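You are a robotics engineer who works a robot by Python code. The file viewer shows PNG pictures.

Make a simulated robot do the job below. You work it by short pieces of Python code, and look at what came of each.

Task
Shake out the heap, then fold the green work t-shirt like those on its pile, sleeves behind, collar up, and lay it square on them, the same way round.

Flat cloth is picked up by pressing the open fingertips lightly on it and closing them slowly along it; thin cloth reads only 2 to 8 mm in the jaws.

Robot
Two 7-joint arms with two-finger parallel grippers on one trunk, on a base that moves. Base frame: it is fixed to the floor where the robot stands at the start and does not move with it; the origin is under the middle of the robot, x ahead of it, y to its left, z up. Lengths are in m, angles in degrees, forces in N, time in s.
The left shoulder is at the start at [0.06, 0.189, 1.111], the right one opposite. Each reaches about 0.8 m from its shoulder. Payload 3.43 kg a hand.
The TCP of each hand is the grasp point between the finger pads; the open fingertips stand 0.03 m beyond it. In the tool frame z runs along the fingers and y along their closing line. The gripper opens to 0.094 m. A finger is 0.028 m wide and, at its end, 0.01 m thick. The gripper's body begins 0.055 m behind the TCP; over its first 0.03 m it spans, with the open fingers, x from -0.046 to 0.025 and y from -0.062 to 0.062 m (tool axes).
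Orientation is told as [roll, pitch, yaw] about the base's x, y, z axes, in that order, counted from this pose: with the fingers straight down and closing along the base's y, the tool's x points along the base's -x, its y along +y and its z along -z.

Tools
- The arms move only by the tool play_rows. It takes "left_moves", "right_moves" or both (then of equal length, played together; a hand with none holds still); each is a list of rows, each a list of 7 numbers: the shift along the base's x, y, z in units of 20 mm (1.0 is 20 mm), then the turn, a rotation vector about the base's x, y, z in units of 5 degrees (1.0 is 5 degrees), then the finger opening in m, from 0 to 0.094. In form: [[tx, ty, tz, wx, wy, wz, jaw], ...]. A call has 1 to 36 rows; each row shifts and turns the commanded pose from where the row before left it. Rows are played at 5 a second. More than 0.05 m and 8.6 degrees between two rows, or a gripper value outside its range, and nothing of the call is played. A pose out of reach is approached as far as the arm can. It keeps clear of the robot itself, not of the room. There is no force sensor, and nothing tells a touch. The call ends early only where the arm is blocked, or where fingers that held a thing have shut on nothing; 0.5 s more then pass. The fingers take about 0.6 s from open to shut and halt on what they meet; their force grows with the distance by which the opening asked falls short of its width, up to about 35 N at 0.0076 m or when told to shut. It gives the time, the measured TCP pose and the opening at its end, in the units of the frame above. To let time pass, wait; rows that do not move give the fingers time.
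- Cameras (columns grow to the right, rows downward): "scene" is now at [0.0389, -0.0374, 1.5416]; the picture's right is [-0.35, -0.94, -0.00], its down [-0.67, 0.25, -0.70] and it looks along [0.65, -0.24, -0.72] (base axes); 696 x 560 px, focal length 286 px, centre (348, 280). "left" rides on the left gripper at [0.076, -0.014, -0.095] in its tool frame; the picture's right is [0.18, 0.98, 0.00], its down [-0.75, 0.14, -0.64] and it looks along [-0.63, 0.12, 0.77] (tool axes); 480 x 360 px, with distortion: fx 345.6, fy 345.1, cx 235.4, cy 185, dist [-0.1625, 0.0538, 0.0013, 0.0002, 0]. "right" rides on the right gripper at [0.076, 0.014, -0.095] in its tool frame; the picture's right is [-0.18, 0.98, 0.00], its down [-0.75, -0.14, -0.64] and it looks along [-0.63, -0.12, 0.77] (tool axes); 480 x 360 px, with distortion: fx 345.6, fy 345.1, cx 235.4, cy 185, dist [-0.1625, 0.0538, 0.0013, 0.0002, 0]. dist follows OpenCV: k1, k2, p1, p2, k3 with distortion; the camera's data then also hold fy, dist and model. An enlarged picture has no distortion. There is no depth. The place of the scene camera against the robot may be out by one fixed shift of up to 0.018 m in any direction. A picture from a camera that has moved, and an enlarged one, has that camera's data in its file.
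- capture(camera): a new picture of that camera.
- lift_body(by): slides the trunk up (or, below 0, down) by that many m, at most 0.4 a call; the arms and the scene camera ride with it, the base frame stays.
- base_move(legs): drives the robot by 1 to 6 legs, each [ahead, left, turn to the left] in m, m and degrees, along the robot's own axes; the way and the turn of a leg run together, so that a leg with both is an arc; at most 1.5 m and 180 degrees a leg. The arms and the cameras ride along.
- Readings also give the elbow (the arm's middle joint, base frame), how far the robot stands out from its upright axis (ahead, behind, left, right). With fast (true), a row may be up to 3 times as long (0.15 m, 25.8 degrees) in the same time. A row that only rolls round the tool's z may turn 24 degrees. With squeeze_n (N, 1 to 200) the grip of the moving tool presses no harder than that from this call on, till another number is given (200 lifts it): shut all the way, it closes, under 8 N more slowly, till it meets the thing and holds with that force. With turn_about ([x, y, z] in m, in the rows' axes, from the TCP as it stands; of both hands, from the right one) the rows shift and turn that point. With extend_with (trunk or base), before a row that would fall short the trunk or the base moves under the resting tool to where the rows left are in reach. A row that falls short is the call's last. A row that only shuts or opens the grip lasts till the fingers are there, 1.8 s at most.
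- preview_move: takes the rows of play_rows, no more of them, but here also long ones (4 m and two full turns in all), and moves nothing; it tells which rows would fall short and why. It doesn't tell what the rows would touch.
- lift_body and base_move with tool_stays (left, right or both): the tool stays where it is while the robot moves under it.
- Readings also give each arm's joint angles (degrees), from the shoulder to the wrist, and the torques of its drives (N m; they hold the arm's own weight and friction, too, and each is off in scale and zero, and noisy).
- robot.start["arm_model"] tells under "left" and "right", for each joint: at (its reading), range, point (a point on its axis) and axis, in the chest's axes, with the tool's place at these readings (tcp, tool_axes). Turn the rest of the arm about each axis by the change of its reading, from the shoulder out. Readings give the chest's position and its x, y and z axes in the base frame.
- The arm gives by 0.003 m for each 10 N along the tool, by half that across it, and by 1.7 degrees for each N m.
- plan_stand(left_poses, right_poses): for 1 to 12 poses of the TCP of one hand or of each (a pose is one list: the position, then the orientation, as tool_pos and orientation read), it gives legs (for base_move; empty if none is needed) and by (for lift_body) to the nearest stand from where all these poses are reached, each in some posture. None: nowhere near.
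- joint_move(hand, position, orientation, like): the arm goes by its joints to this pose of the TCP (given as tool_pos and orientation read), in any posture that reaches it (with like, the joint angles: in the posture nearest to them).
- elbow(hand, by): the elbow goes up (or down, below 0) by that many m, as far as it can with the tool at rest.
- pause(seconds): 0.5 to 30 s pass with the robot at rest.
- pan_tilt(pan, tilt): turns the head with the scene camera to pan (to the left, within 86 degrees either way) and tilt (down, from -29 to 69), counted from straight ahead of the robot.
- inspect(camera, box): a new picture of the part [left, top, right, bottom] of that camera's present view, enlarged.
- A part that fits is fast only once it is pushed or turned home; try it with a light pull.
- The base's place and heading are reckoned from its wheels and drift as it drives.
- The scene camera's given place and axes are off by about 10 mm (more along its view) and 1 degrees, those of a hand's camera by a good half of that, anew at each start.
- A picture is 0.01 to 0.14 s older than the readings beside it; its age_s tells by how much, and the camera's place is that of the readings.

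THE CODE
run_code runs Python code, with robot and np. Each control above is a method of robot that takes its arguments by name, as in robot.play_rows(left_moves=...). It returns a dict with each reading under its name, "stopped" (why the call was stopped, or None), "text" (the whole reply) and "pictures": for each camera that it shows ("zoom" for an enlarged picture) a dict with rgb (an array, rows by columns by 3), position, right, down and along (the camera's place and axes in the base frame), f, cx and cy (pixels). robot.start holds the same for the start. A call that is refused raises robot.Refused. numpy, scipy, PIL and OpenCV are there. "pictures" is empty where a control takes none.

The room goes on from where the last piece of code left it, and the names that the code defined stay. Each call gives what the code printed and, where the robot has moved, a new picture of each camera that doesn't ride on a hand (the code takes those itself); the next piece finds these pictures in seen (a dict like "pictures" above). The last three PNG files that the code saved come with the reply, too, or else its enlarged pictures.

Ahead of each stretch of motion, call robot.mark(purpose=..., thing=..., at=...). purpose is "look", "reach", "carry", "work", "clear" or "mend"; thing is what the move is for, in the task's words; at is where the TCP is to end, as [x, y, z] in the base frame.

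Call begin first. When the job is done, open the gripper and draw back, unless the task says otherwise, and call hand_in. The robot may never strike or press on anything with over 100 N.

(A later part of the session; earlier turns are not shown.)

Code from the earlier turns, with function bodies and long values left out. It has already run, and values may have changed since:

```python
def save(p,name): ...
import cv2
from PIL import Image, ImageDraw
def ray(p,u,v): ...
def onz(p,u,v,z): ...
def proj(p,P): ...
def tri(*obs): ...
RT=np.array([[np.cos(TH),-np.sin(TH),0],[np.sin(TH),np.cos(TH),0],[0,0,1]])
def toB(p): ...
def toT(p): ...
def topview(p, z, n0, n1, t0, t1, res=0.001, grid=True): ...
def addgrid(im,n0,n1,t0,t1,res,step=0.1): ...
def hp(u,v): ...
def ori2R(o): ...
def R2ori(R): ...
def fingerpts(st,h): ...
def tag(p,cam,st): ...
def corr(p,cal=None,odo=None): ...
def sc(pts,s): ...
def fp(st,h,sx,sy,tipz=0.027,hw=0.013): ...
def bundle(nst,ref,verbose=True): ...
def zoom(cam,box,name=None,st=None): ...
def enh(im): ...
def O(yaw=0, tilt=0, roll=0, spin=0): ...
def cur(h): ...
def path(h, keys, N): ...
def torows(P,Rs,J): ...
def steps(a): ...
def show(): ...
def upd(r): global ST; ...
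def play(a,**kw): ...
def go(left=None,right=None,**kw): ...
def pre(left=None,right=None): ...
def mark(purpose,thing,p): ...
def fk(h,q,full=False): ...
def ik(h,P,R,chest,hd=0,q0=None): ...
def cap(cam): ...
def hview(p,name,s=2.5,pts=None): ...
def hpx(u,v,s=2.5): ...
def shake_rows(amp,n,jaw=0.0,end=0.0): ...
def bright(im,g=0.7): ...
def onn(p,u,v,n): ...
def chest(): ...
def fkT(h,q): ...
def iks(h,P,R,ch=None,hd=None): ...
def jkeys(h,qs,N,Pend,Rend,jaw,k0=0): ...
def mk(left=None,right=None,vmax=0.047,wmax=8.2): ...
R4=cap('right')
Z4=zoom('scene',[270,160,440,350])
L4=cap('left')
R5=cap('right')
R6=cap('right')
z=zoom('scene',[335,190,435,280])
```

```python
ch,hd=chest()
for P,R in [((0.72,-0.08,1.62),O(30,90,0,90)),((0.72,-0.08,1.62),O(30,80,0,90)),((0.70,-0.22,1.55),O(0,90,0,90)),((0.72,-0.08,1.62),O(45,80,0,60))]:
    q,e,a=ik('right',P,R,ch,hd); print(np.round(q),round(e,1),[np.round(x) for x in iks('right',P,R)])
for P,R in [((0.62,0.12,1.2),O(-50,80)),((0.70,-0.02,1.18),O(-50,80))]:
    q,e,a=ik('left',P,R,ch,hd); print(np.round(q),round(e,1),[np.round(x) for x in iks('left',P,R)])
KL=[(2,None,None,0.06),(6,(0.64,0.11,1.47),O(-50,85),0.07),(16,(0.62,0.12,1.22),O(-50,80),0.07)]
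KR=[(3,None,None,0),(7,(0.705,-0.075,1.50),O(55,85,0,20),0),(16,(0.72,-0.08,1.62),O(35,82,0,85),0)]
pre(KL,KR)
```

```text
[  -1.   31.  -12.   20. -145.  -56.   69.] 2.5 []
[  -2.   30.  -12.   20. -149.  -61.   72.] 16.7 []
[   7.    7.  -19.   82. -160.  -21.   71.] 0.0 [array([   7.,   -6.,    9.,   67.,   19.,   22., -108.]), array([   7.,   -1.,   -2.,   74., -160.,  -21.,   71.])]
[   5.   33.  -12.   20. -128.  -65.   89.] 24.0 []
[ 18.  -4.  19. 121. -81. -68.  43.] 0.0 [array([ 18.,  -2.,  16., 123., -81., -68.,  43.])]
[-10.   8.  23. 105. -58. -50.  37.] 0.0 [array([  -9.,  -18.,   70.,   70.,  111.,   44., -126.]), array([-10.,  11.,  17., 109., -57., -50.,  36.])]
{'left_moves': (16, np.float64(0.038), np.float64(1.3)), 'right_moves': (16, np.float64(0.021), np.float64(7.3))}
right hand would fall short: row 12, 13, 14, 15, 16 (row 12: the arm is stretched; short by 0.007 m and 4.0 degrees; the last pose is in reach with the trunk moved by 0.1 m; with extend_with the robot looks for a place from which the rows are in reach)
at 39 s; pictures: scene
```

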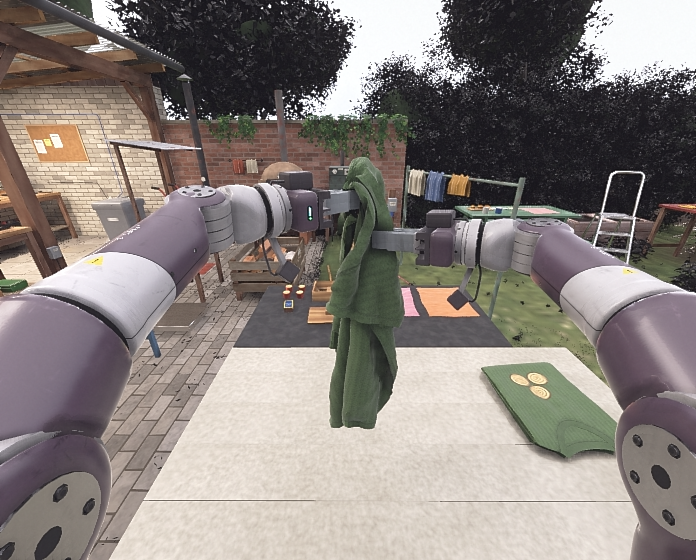

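```python
KL=[(2,None,None,0.06),(6,(0.64,0.11,1.47),O(-50,85),0.07),(16,(0.61,0.13,1.21),O(-50,80),0.07)]
KR=[(3,None,None,0),(7,(0.70,-0.075,1.50),O(55,86,0,20),0),(16,(0.68,-0.06,1.60),O(35,92,0,85),0)]
a=mk(KL,KR); print(steps(a)); t=robot.preview_move(**a)['text']; print(t)
import time
if t.startswith('every'):
    mark('work','shake out the t-shirt: hang it by one shoulder',(0.68,-0.06,1.60))
    t0=time.time(); r=play(a); show(); print(time.time()-t0)
    L7=cap('left'); L7['rgb']=bright(L7['rgb'],0.7); hview(L7,'l.png')
    Z7=zoom('scene',[280,110,480,300]); Image.fromarray(cv2.resize(enh(bright(Z7['rgb'])),None,fx=1.6,fy=1.6,interpolation=cv2.INTER_CUBIC)).save('z0.png')
    Z8=zoom('scene',[280,280,480,480]); Image.fromarray(cv2.resize(enh(bright(Z8['rgb'])),None,fx=1.6,fy=1.6,interpolation=cv2.INTER_CUBIC)).save('z1.png')
```

```text
{'left_moves': (16, np.float64(0.038), np.float64(1.3)), 'right_moves': (16, np.float64(0.021), np.float64(7.5))}
every row is in reach
left [0.6093 0.1307 1.2098] z [ 0.63 -0.75 -0.18] y [0.77 0.64 0.  ] w 0.0706 q [21.1, -1.6, 11.2, 126.9, -83.5, -69.9, 43.8]
right [ 0.6799 -0.0593  1.6004] z [0.82 0.57 0.04] y [-0.02  0.1  -1.  ] w 0.0064 q [-2.4, 17.3, -22.4, 63.6, -127.0, -42.2, 52.1]
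t 42.7 chest [ 1.710e-01 -1.000e-03  1.109e+00] head 0.4 stopped None out [0.54, 0.25, 0.35, 0.26]
101.81173276901245
at 45 s; pictures: scene, l.png, z0.png, z1.png
```

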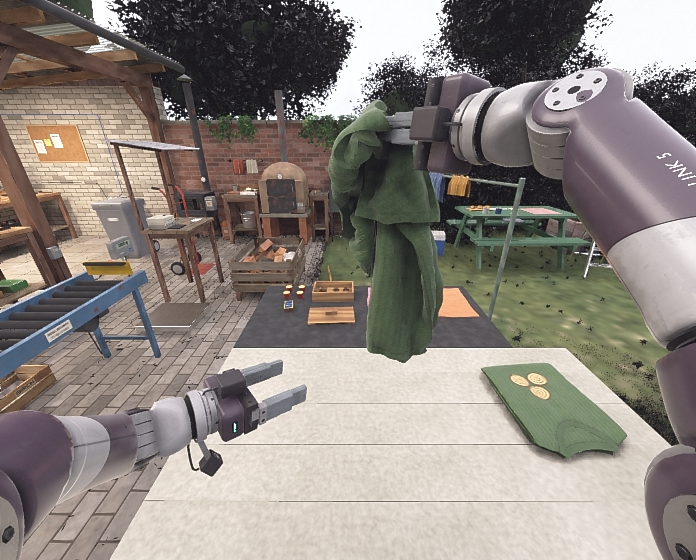

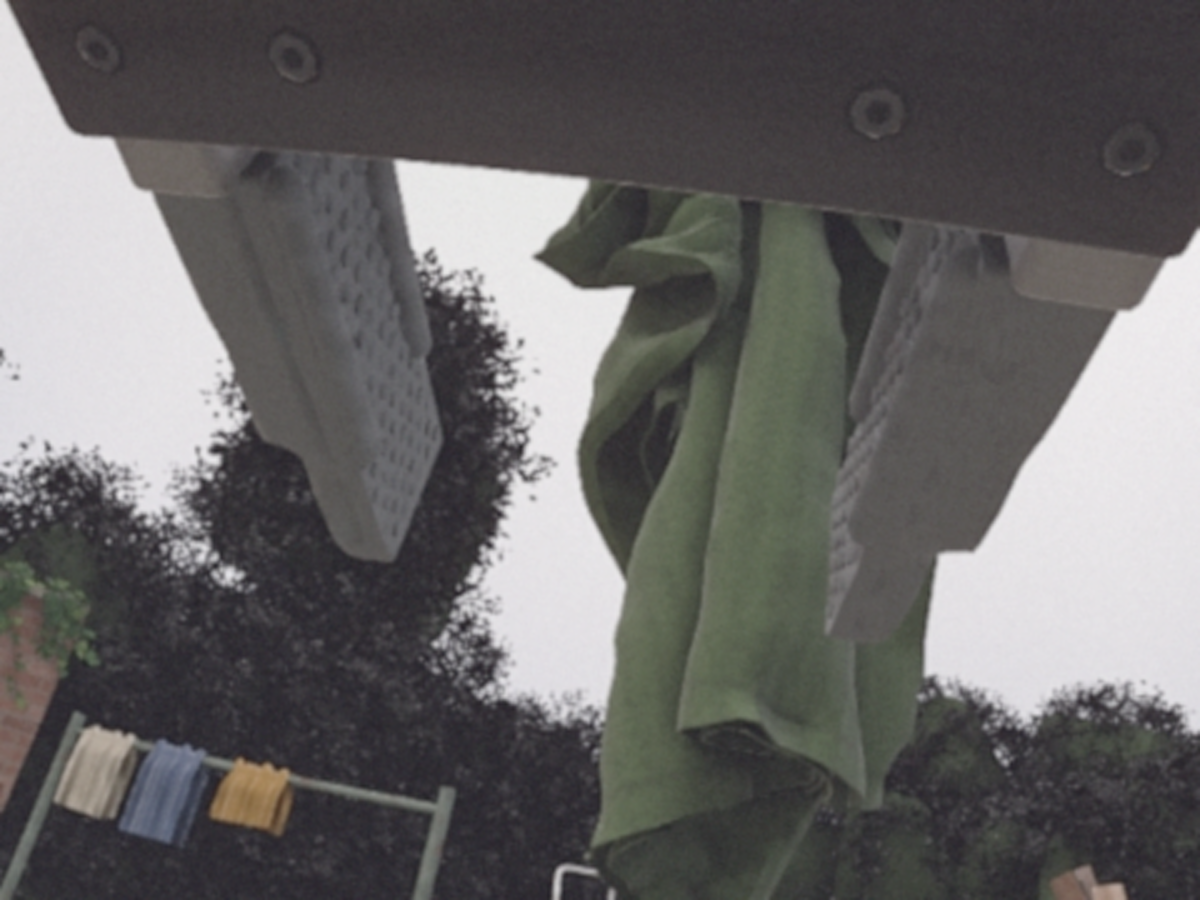

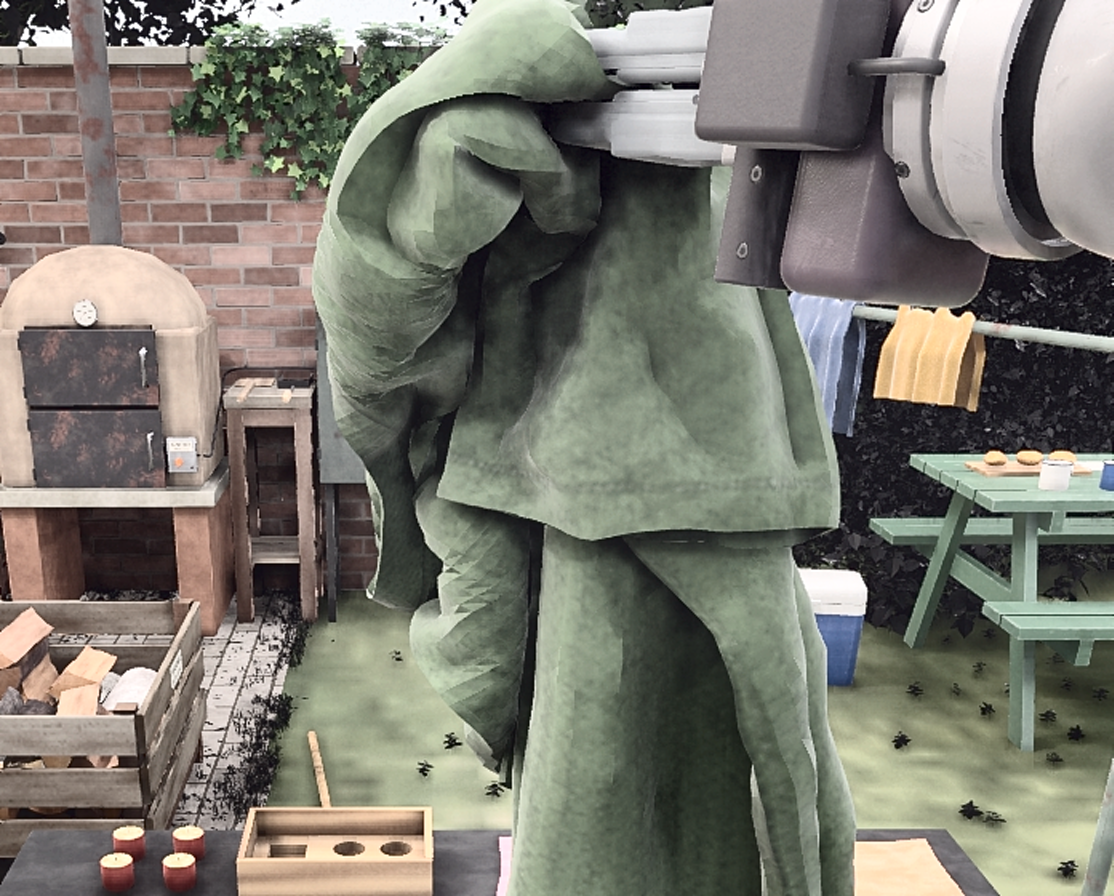

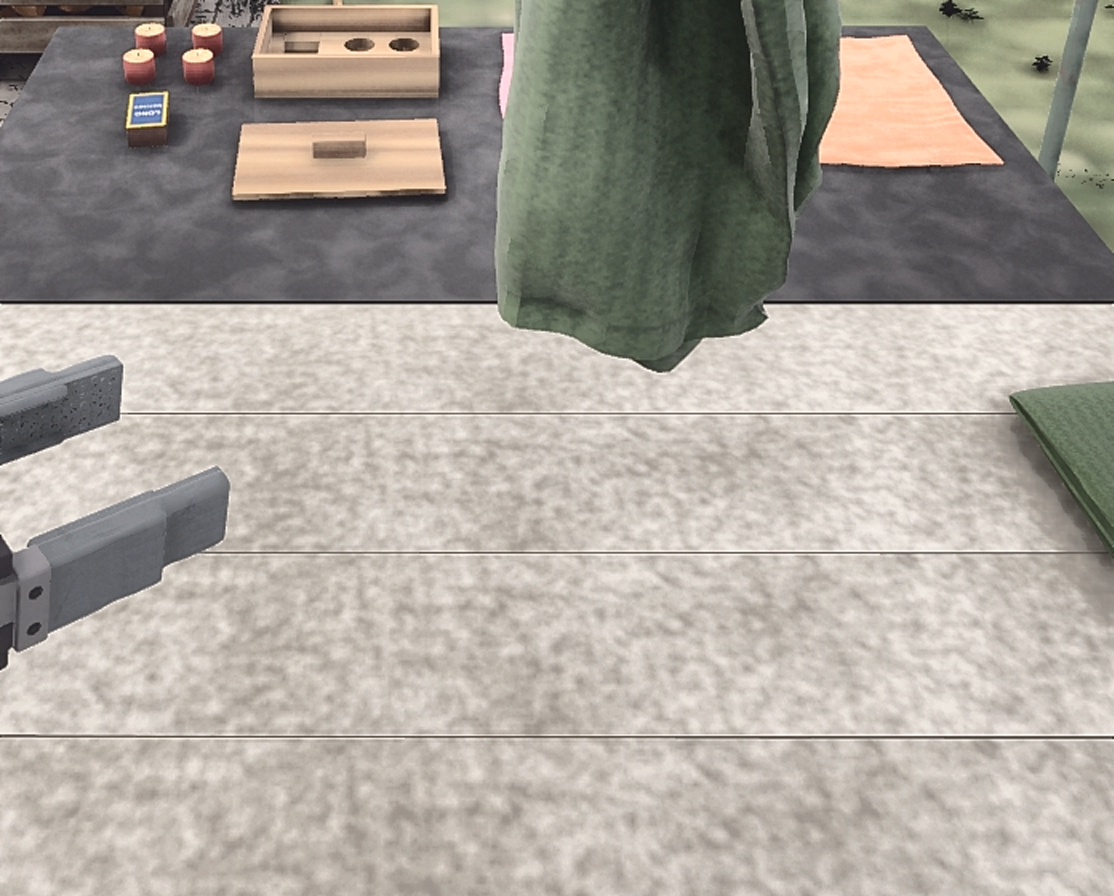

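```python
def zs(cam,box,name,s=1.6,g=0.7):
    z=zoom(cam,box); Image.fromarray(cv2.resize(enh(bright(z['rgb'],g)),None,fx=s,fy=s,interpolation=cv2.INTER_CUBIC)).save(name); return z
Z9=zs('scene',[315,92,435,188],'z0.png',1.8); Z10=zs('scene',[315,180,435,285],'z1.png',1.8)
R7=cap('right'); R7['rgb']=bright(R7['rgb'],0.7); hview(R7,'r.png')
```

```text
at 45 s; pictures: z0.png, z1.png, r.png
```

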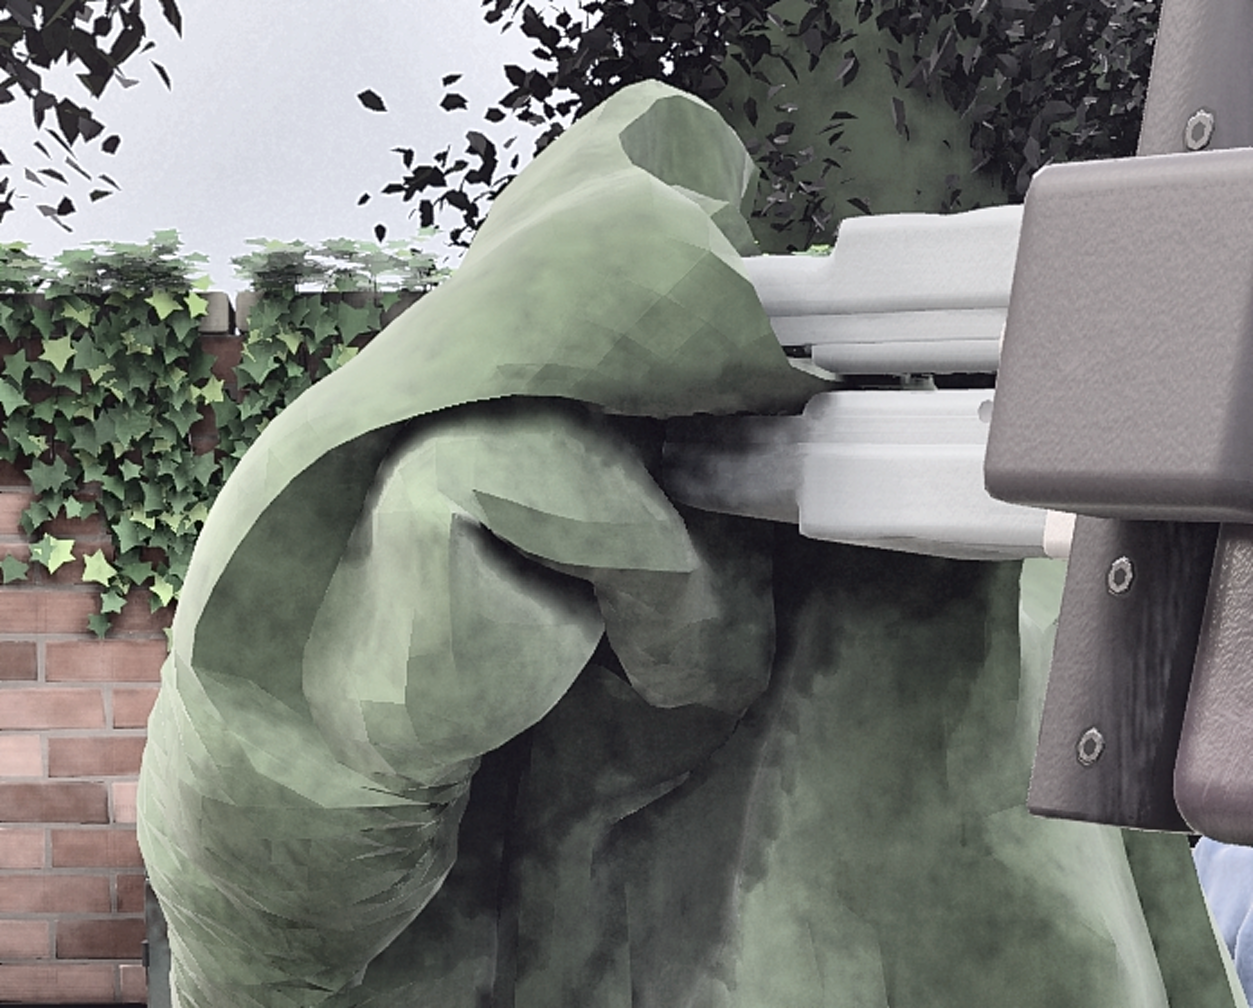

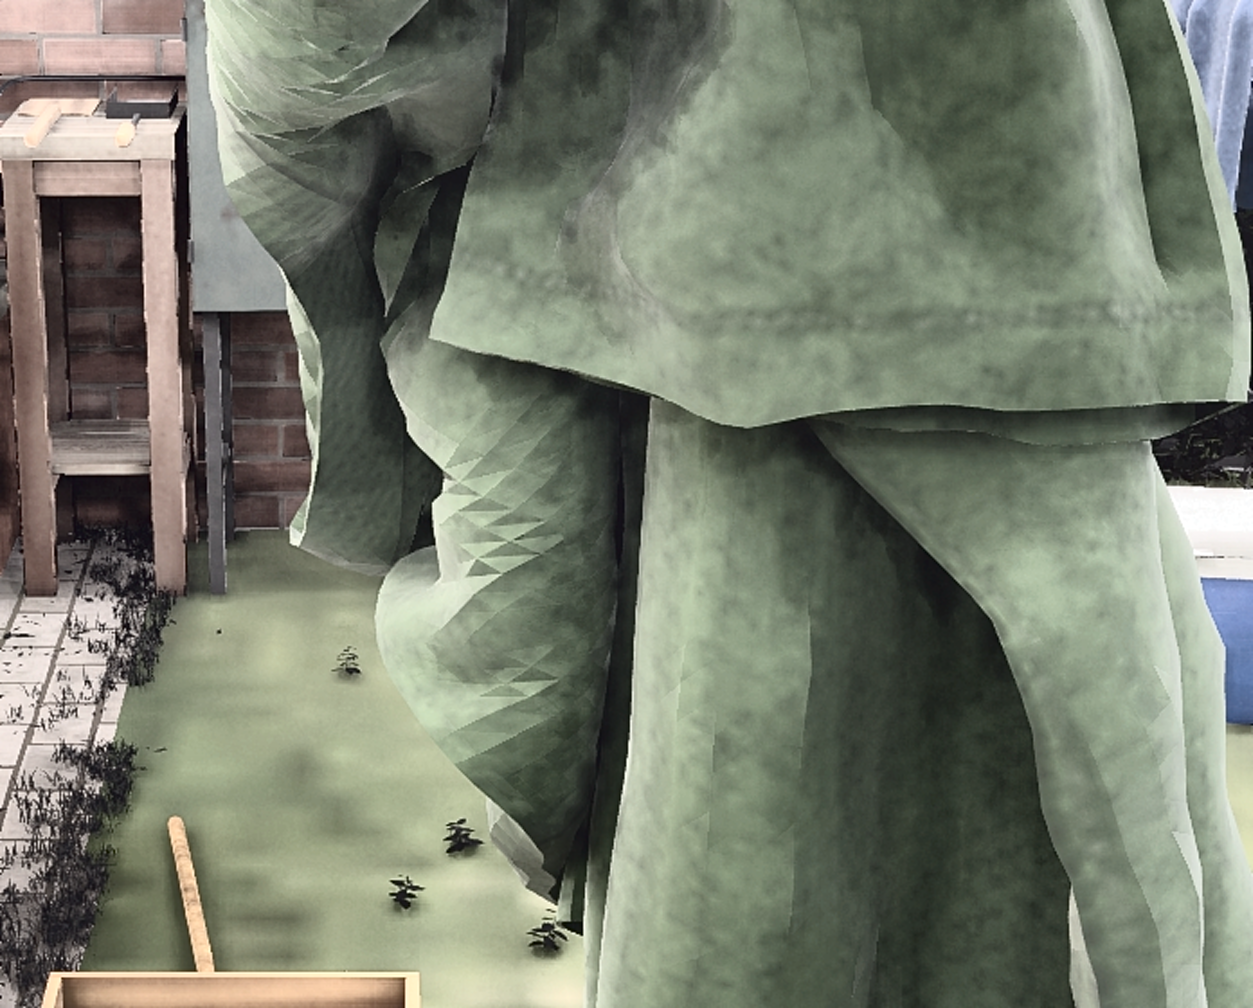

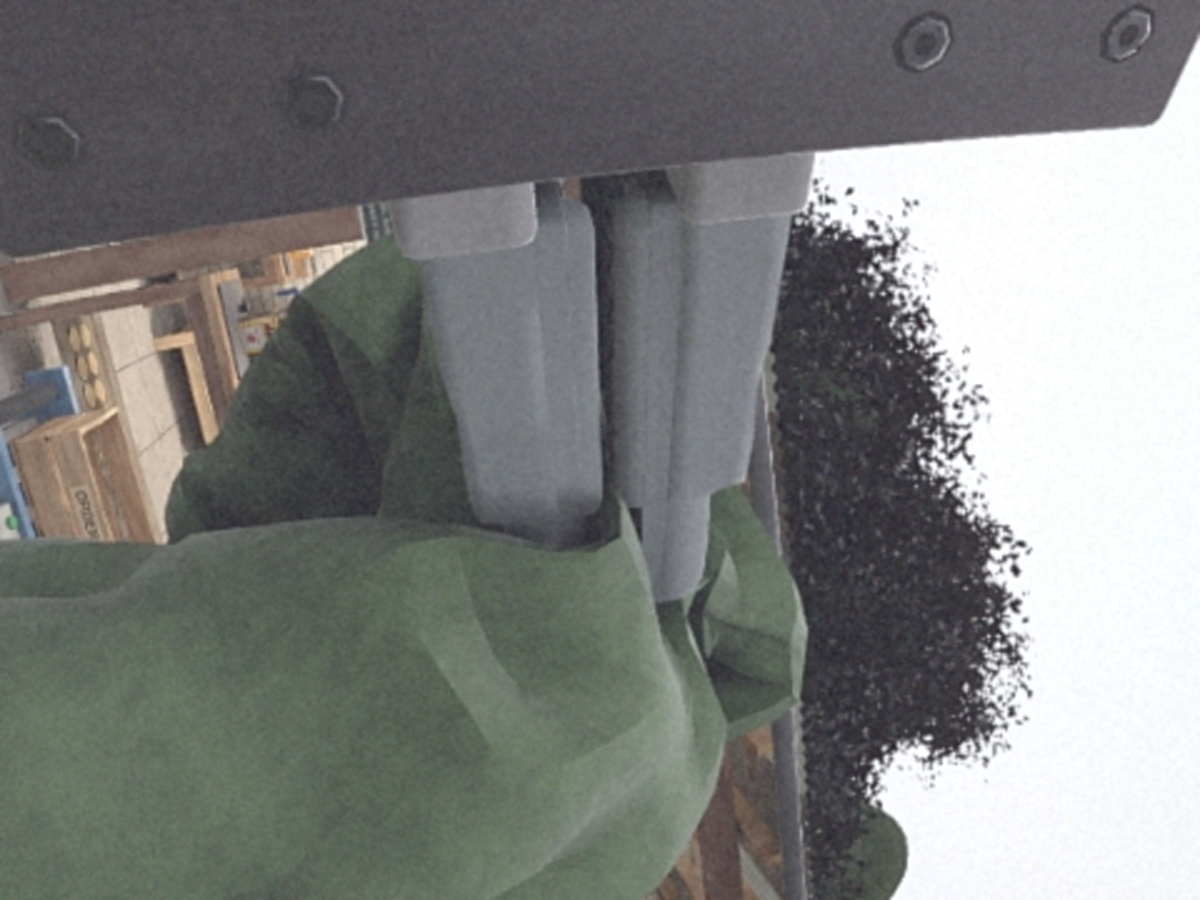

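```python
def frows(ds,jaw=0.0): return [[float(x) for x in RT@np.array(d[:3])/0.02]+[float(x) for x in (RT@np.array(d[3:6])/5 if len(d)>3 else (0,0,0))]+[jaw] for d in ds]
Z=(0,0,0)
ds=[]
for i in range(3): ds+=[(0.0,-0.05,-0.135),Z,(0.0,0.05,0.135),Z]
a={'right_moves':frows(ds)}
print(robot.preview_move(**a)['text'])
mark('work','shake out the t-shirt',(0.68,-0.06,1.60))
r=play(a,fast=True); print(r['text'][:200]); show()
Z9=zs('scene',[280,90,480,280],'z0.png',1.6); Z10=zs('scene',[280,260,480,450],'z1.png',1.6)
L8=cap('left'); L8['rgb']=bright(L8['rgb'],0.7); hview(L8,'l.png')
```

```text
every row is in reach
time_s: 48.5
left_tool_pos: [0.611, -0.1234, 1.2102]
left_orientation: [0.9, -79.8, -74.4]
left_width: 0.0706
left_joint angles: [21.1, -1.7, 11.1, 126.8, -83.5, -69.8, 44.0]
left_joint torques: [0.37
left [0.6095 0.1305 1.2102] z [ 0.63 -0.75 -0.18] y [0.77 0.64 0.  ] w 0.0706 q [21.1, -1.7, 11.1, 126.8, -83.5, -69.8, 44.0]
right [ 0.6793 -0.0596  1.6007] z [0.82 0.57 0.04] y [-0.02  0.09 -1.  ] w 0.0064 q [-2.3, 16.2, -20.1, 62.3, -127.2, -42.6, 52.2]
t 48.5 chest [ 1.710e-01 -1.000e-03  1.109e+00] head 0.4 stopped None out [0.54, 0.25, 0.35, 0.26]
at 51 s; pictures: scene, z0.png, z1.png, l.png
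```

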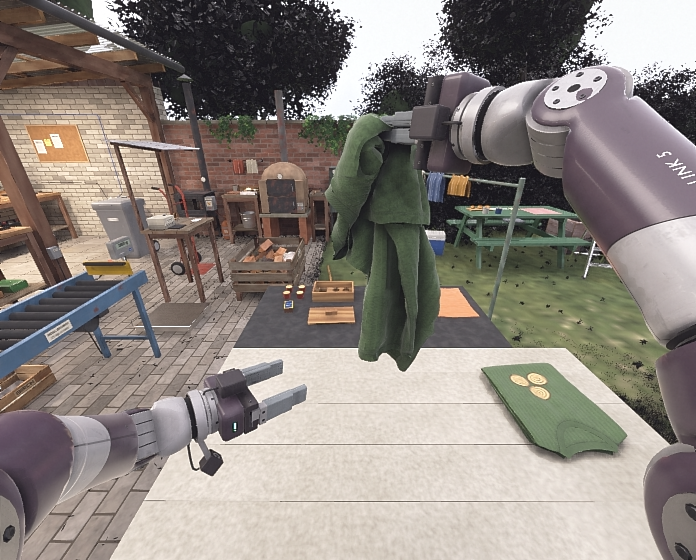

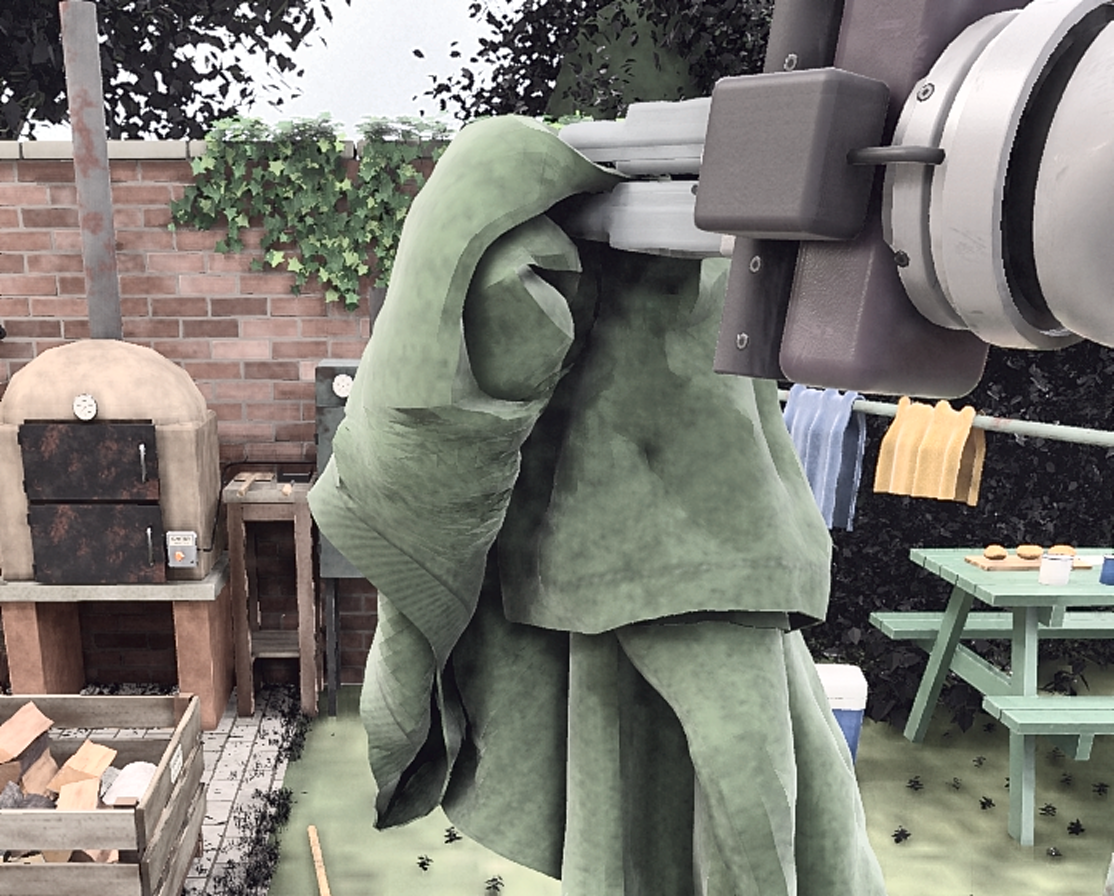

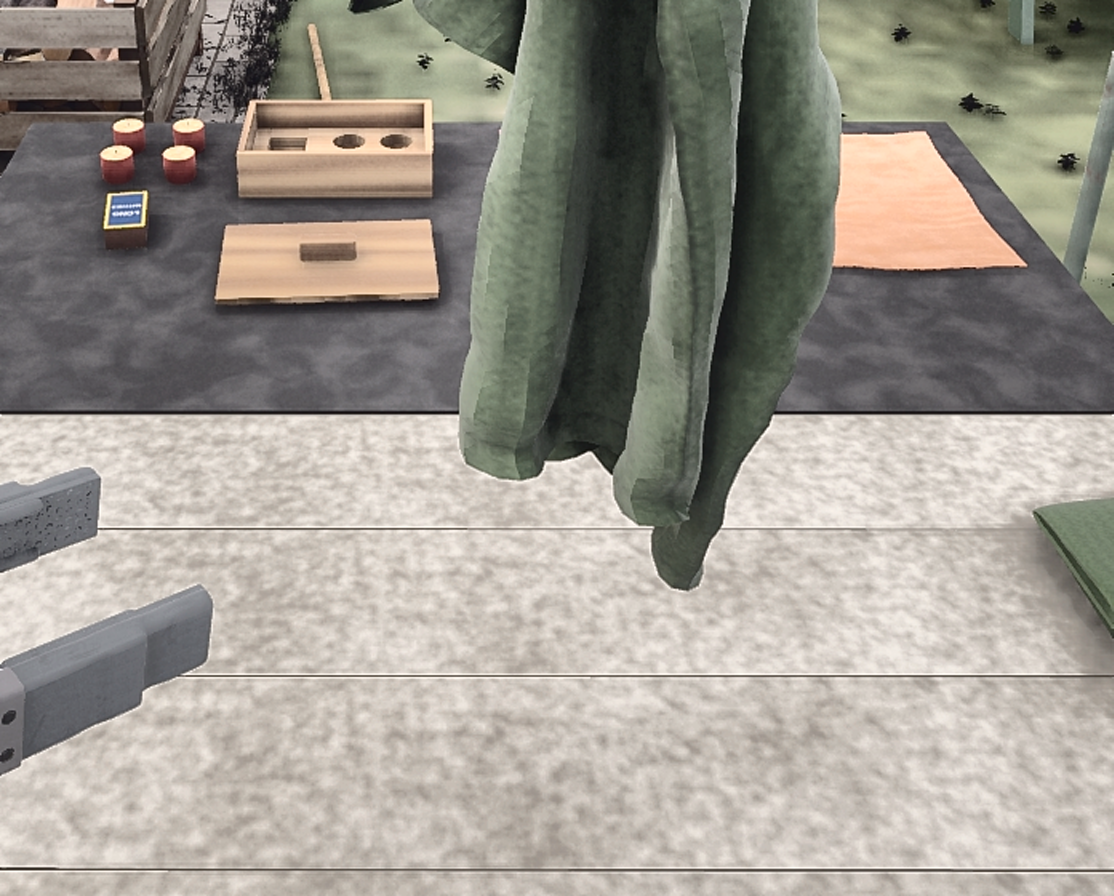

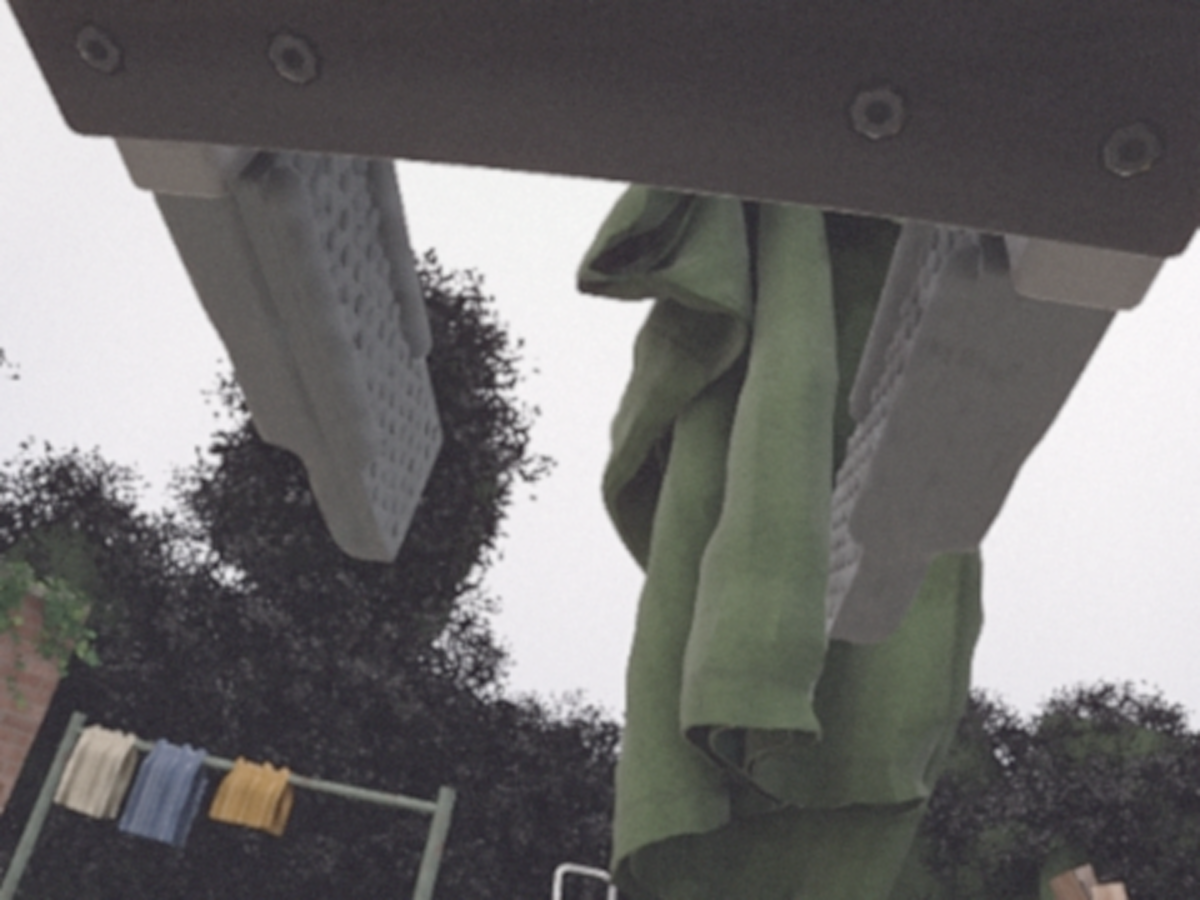

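```python
ZL8=zs('left',[120,110,260,290],'z0.png',2.6,0.65)
ZS8=zs('scene',[315,180,415,280],'z1.png',1.8)
ZL9=zs('left',[80,0,260,130],'z2.png',2.4,0.65)
```

```text
at 54 s; pictures: z0.png, z1.png, z2.png
```

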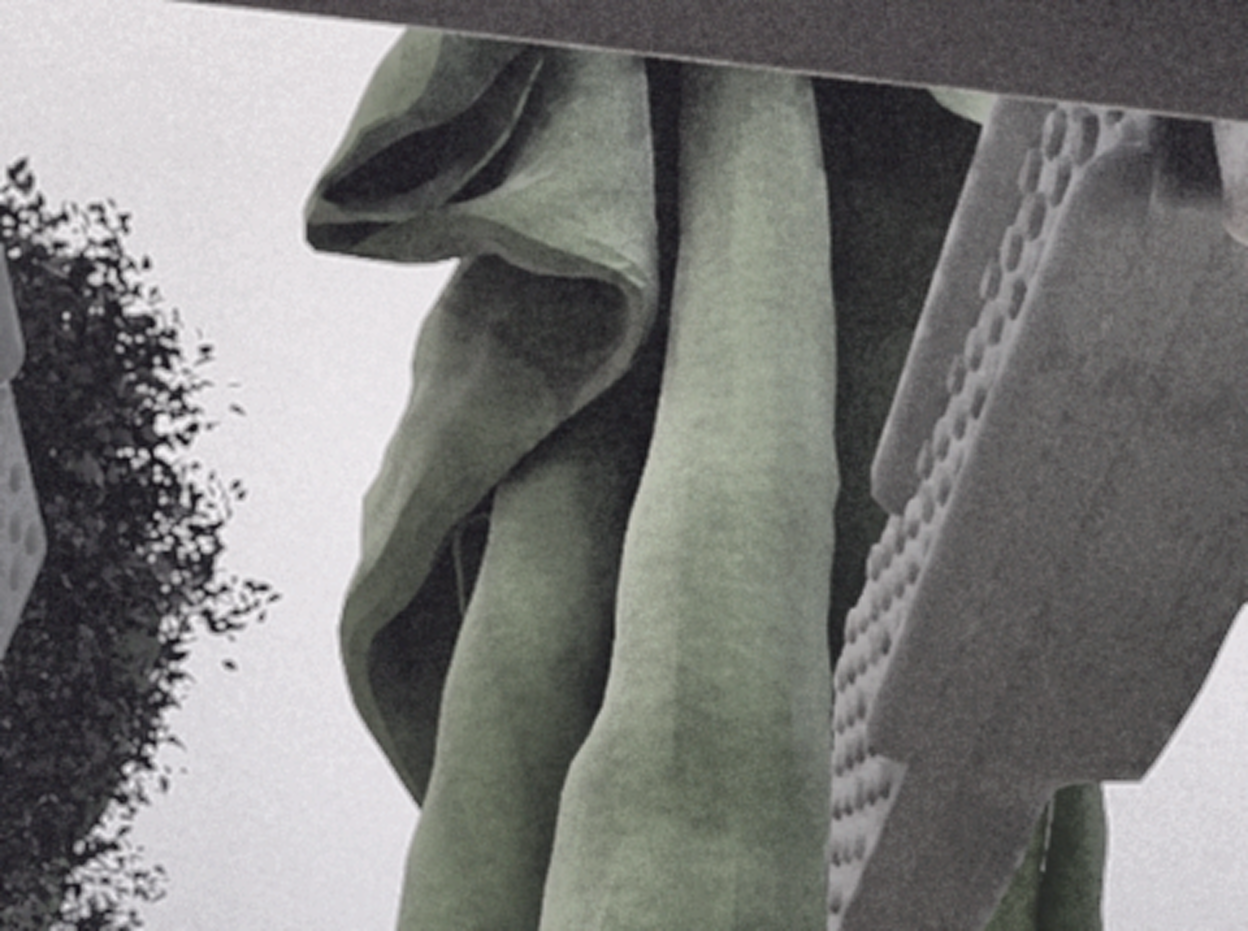

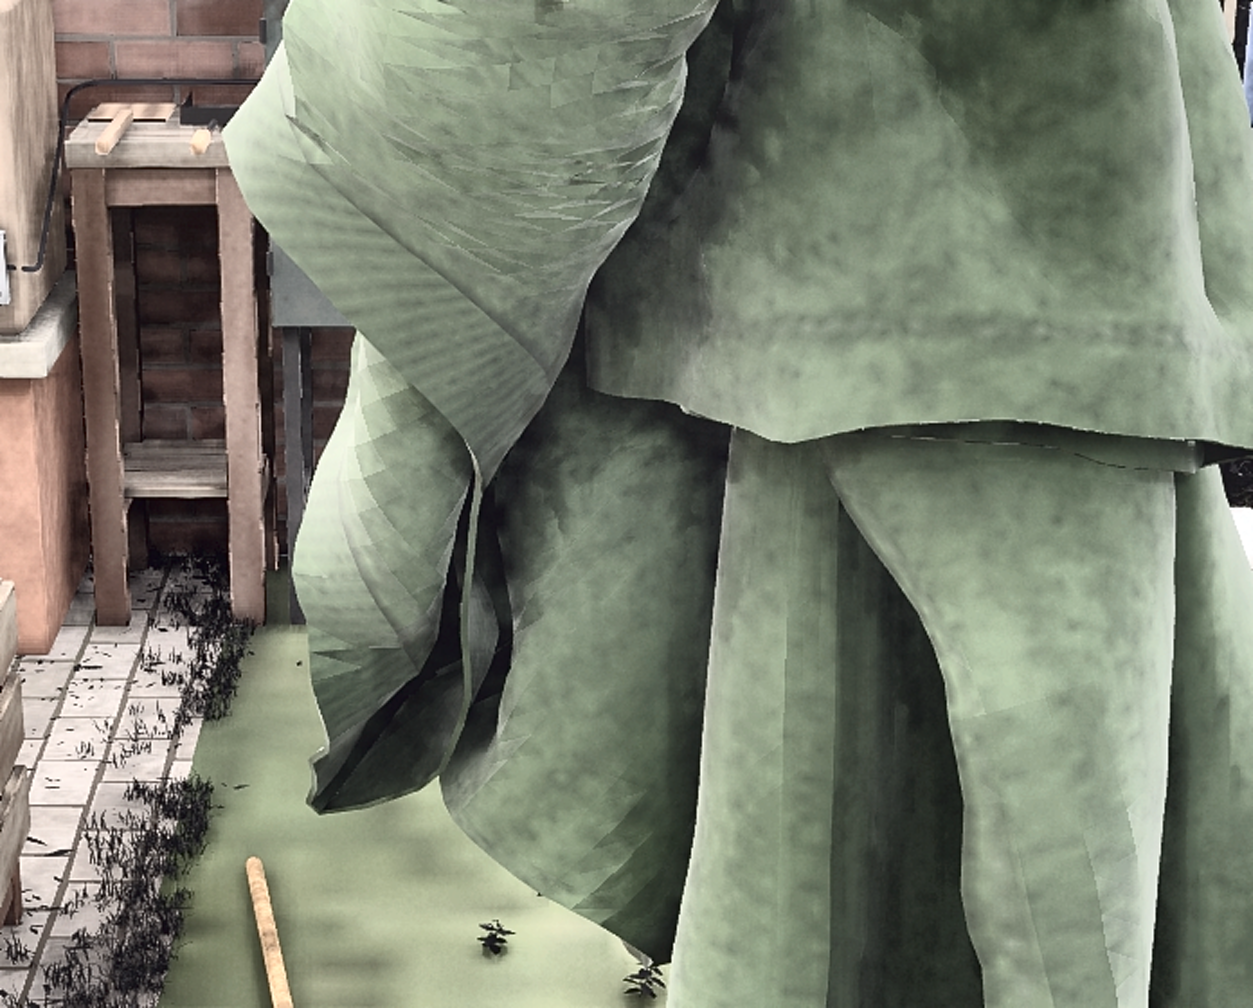

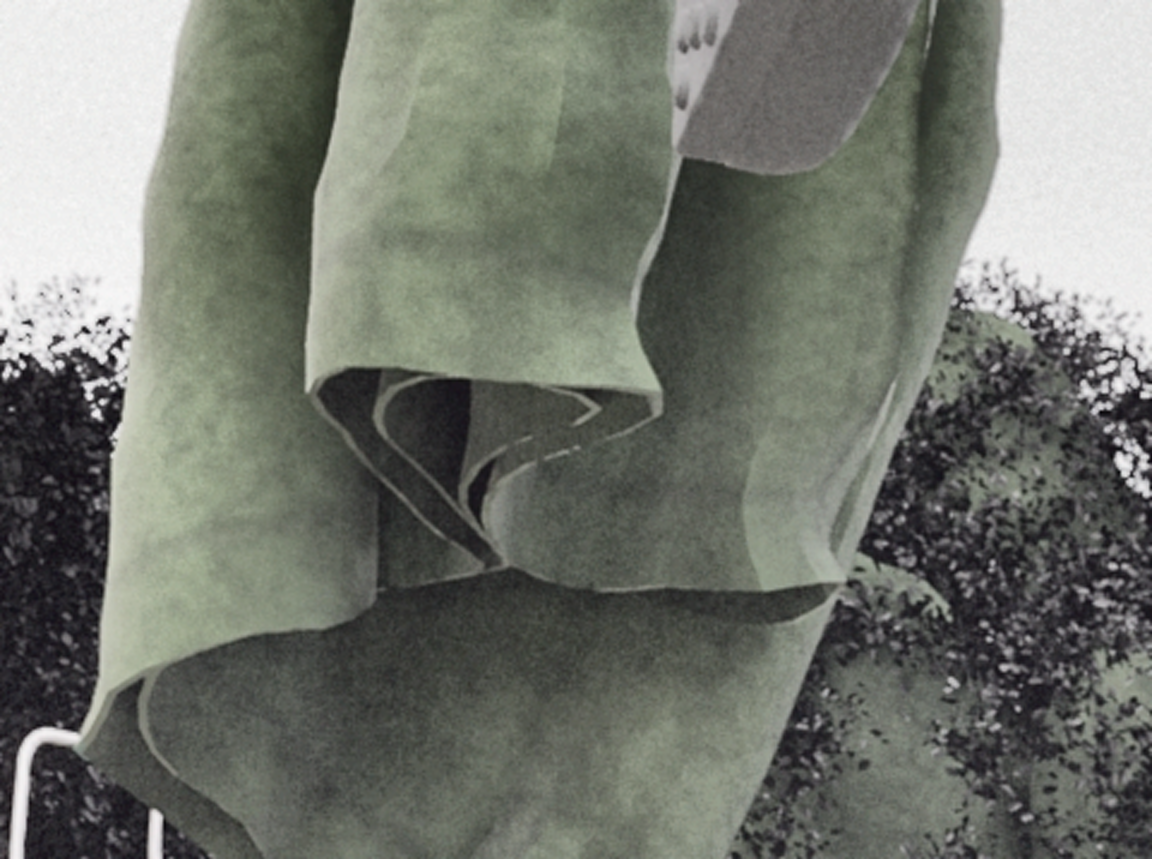

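```python
ZB=zs('scene',[350,310,450,390],'z0.png',1.6)
KL=[(8,(0.68,0.07,1.07),O(-62,70),0.06)]
a=mk(KL); print(steps(a)); t=robot.preview_move(**a)['text']; print(t)
if t.startswith('every'):
    mark('reach','hem corner of the t-shirt',(0.75,-0.09,1.04))
    play(a); show()
    L9=cap('left'); L9['rgb']=bright(L9['rgb'],0.7); hview(L9,'l.png')
    ZB=zs('scene',[350,310,450,390],'z0.png',1.6)
```

```text
{'left_moves': (8, np.float64(0.021), np.float64(1.9))}
every row is in reach
left [0.6806 0.0698 1.0695] z [ 0.44 -0.83 -0.34] y [ 0.88  0.47 -0.  ] w 0.0616 q [8.0, 23.6, 16.6, 108.5, -83.8, -62.9, 33.1]
right [ 0.6806 -0.0594  1.6002] z [0.82 0.57 0.04] y [-0.02  0.09 -1.  ] w 0.0064 q [-2.3, 16.1, -20.1, 62.5, -127.1, -42.5, 52.0]
t 55.8 chest [ 1.720e-01 -1.000e-03  1.109e+00] head 0.4 stopped None out [0.56, 0.25, 0.3, 0.26]
at 57 s; pictures: scene, l.png, z0.png
```

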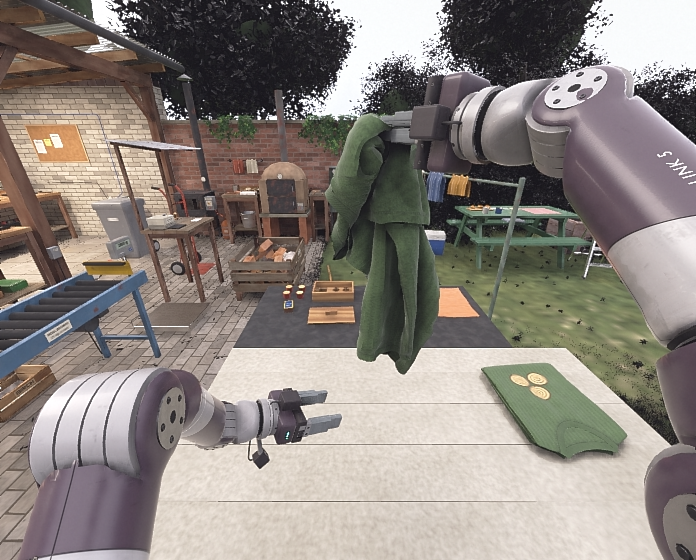

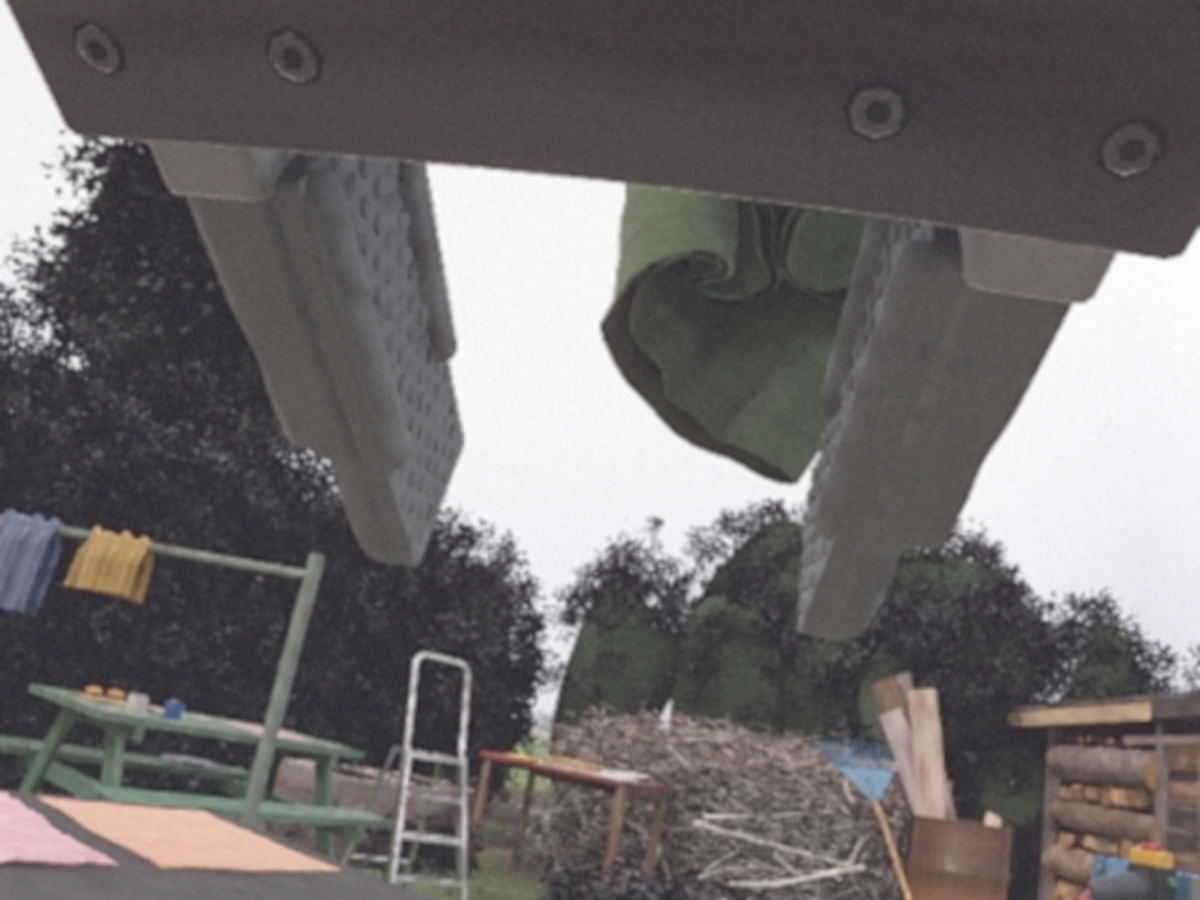

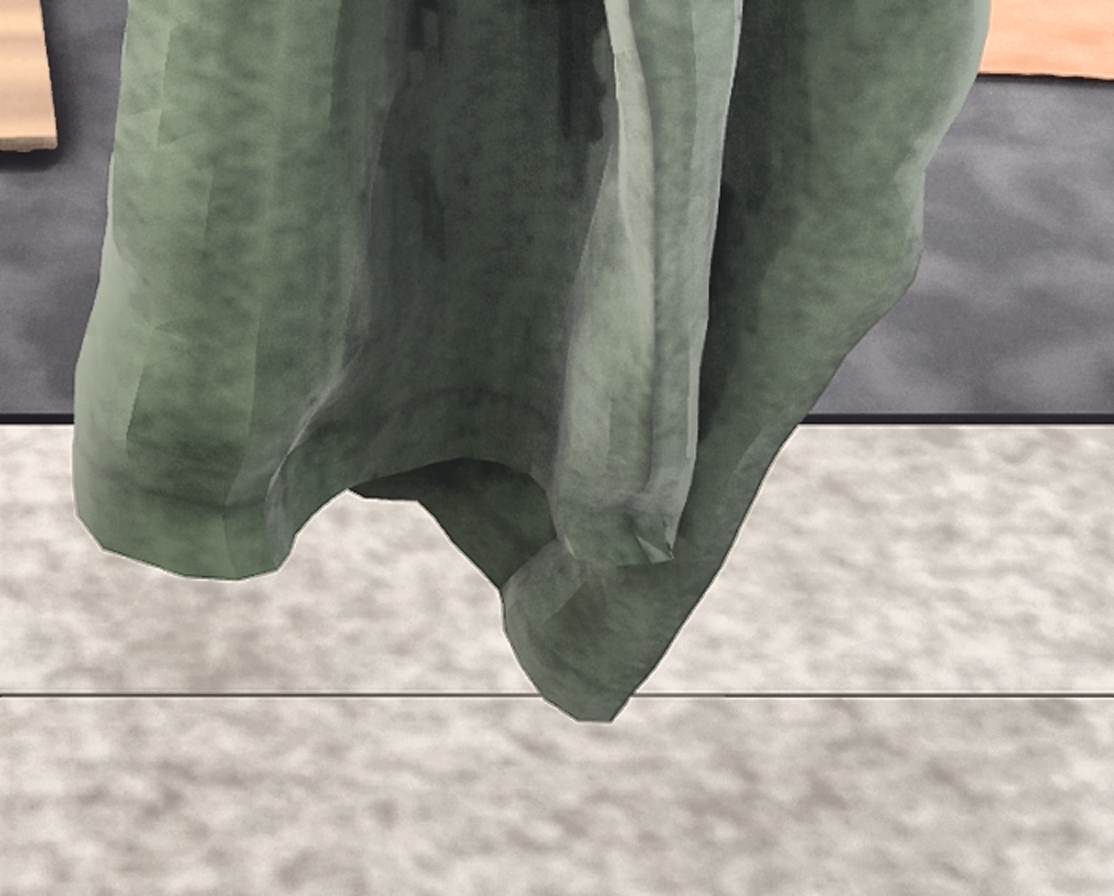

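```python
ZL=zs('left',[130,150,250,295],'z1.png',2.4,0.6); ZB=zs('scene',[350,310,450,390],'z0.png',1.6)
def T3(*obs):
    X,e=tri(*obs); return np.round(toT(X),3),np.round(e,4)
print('tip',T3((ZB,610/1.6,720/1.6),(L9,*hpx(795,482))))
print('hem1',T3((ZB,500/1.6,600/1.6),(L9,*hpx(690,440))))
print('hem2',T3((ZB,420/1.6,500/1.6),(L9,*hpx(603,328))))
print('hem3',T3((ZB,360/1.6,495/1.6),(L9,*hpx(603,328))))
def epi(p,u,v,q,s,d0=0.1,d1=0.9,n=17):
    o,d=ray(p,u,v); P=np.array([o+d*x for x in np.linspace(d0,d1,n)]); return [(np.round(toT(x),3),np.round(y*s)) for x,y in zip(P,proj(q,P))]
for x in epi(L9,*hpx(603,328),ZB,1.6,0.2,0.36,9): print(x)
print()
for x in epi(L9,*hpx(690,440),ZB,1.6,0.2,0.36,9): print(x)
```

```text
tip (array([ 0.727, -0.112,  1.125]), array([0.0006, 0.0006]))
hem1 (array([ 0.758, -0.092,  1.131]), array([0.0027, 0.0027]))
hem2 (array([ 0.774, -0.067,  1.155]), array([0.0153, 0.0153]))
hem3 (array([ 0.772, -0.058,  1.154]), array([0.0106, 0.0106]))
(array([0.723, 0.021, 1.115]), array([-60., 769.]))
(array([0.734, 0.007, 1.124]), array([ 12., 696.]))
(array([ 0.745, -0.008,  1.133]), array([ 83., 625.]))
(array([ 0.756, -0.022,  1.142]), array([152., 555.]))
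(array([ 0.767, -0.036,  1.15 ]), array([220., 486.]))
(array([ 0.778, -0.051,  1.159]), array([287., 418.]))
(array([ 0.789, -0.065,  1.168]), array([353., 352.]))
(array([ 0.8  , -0.079,  1.177]), array([417., 287.]))
(array([ 0.811, -0.093,  1.185]), array([480., 223.]))

(array([0.708, 0.   , 1.095]), array([ 44., 906.]))
(array([ 0.717, -0.016,  1.102]), array([126., 845.]))
(array([ 0.726, -0.032,  1.109]), array([207., 785.]))
(array([ 0.735, -0.049,  1.116]), array([286., 726.]))
(array([ 0.745, -0.065,  1.122]), array([364., 667.]))
(array([ 0.754, -0.081,  1.129]), array([441., 610.]))
(array([ 0.763, -0.098,  1.136]), array([516., 554.]))
(array([ 0.773, -0.114,  1.143]), array([591., 498.]))
(array([ 0.782, -0.13 ,  1.149]), array([664., 444.]))
at 57 s; pictures: z1.png, z0.png
```

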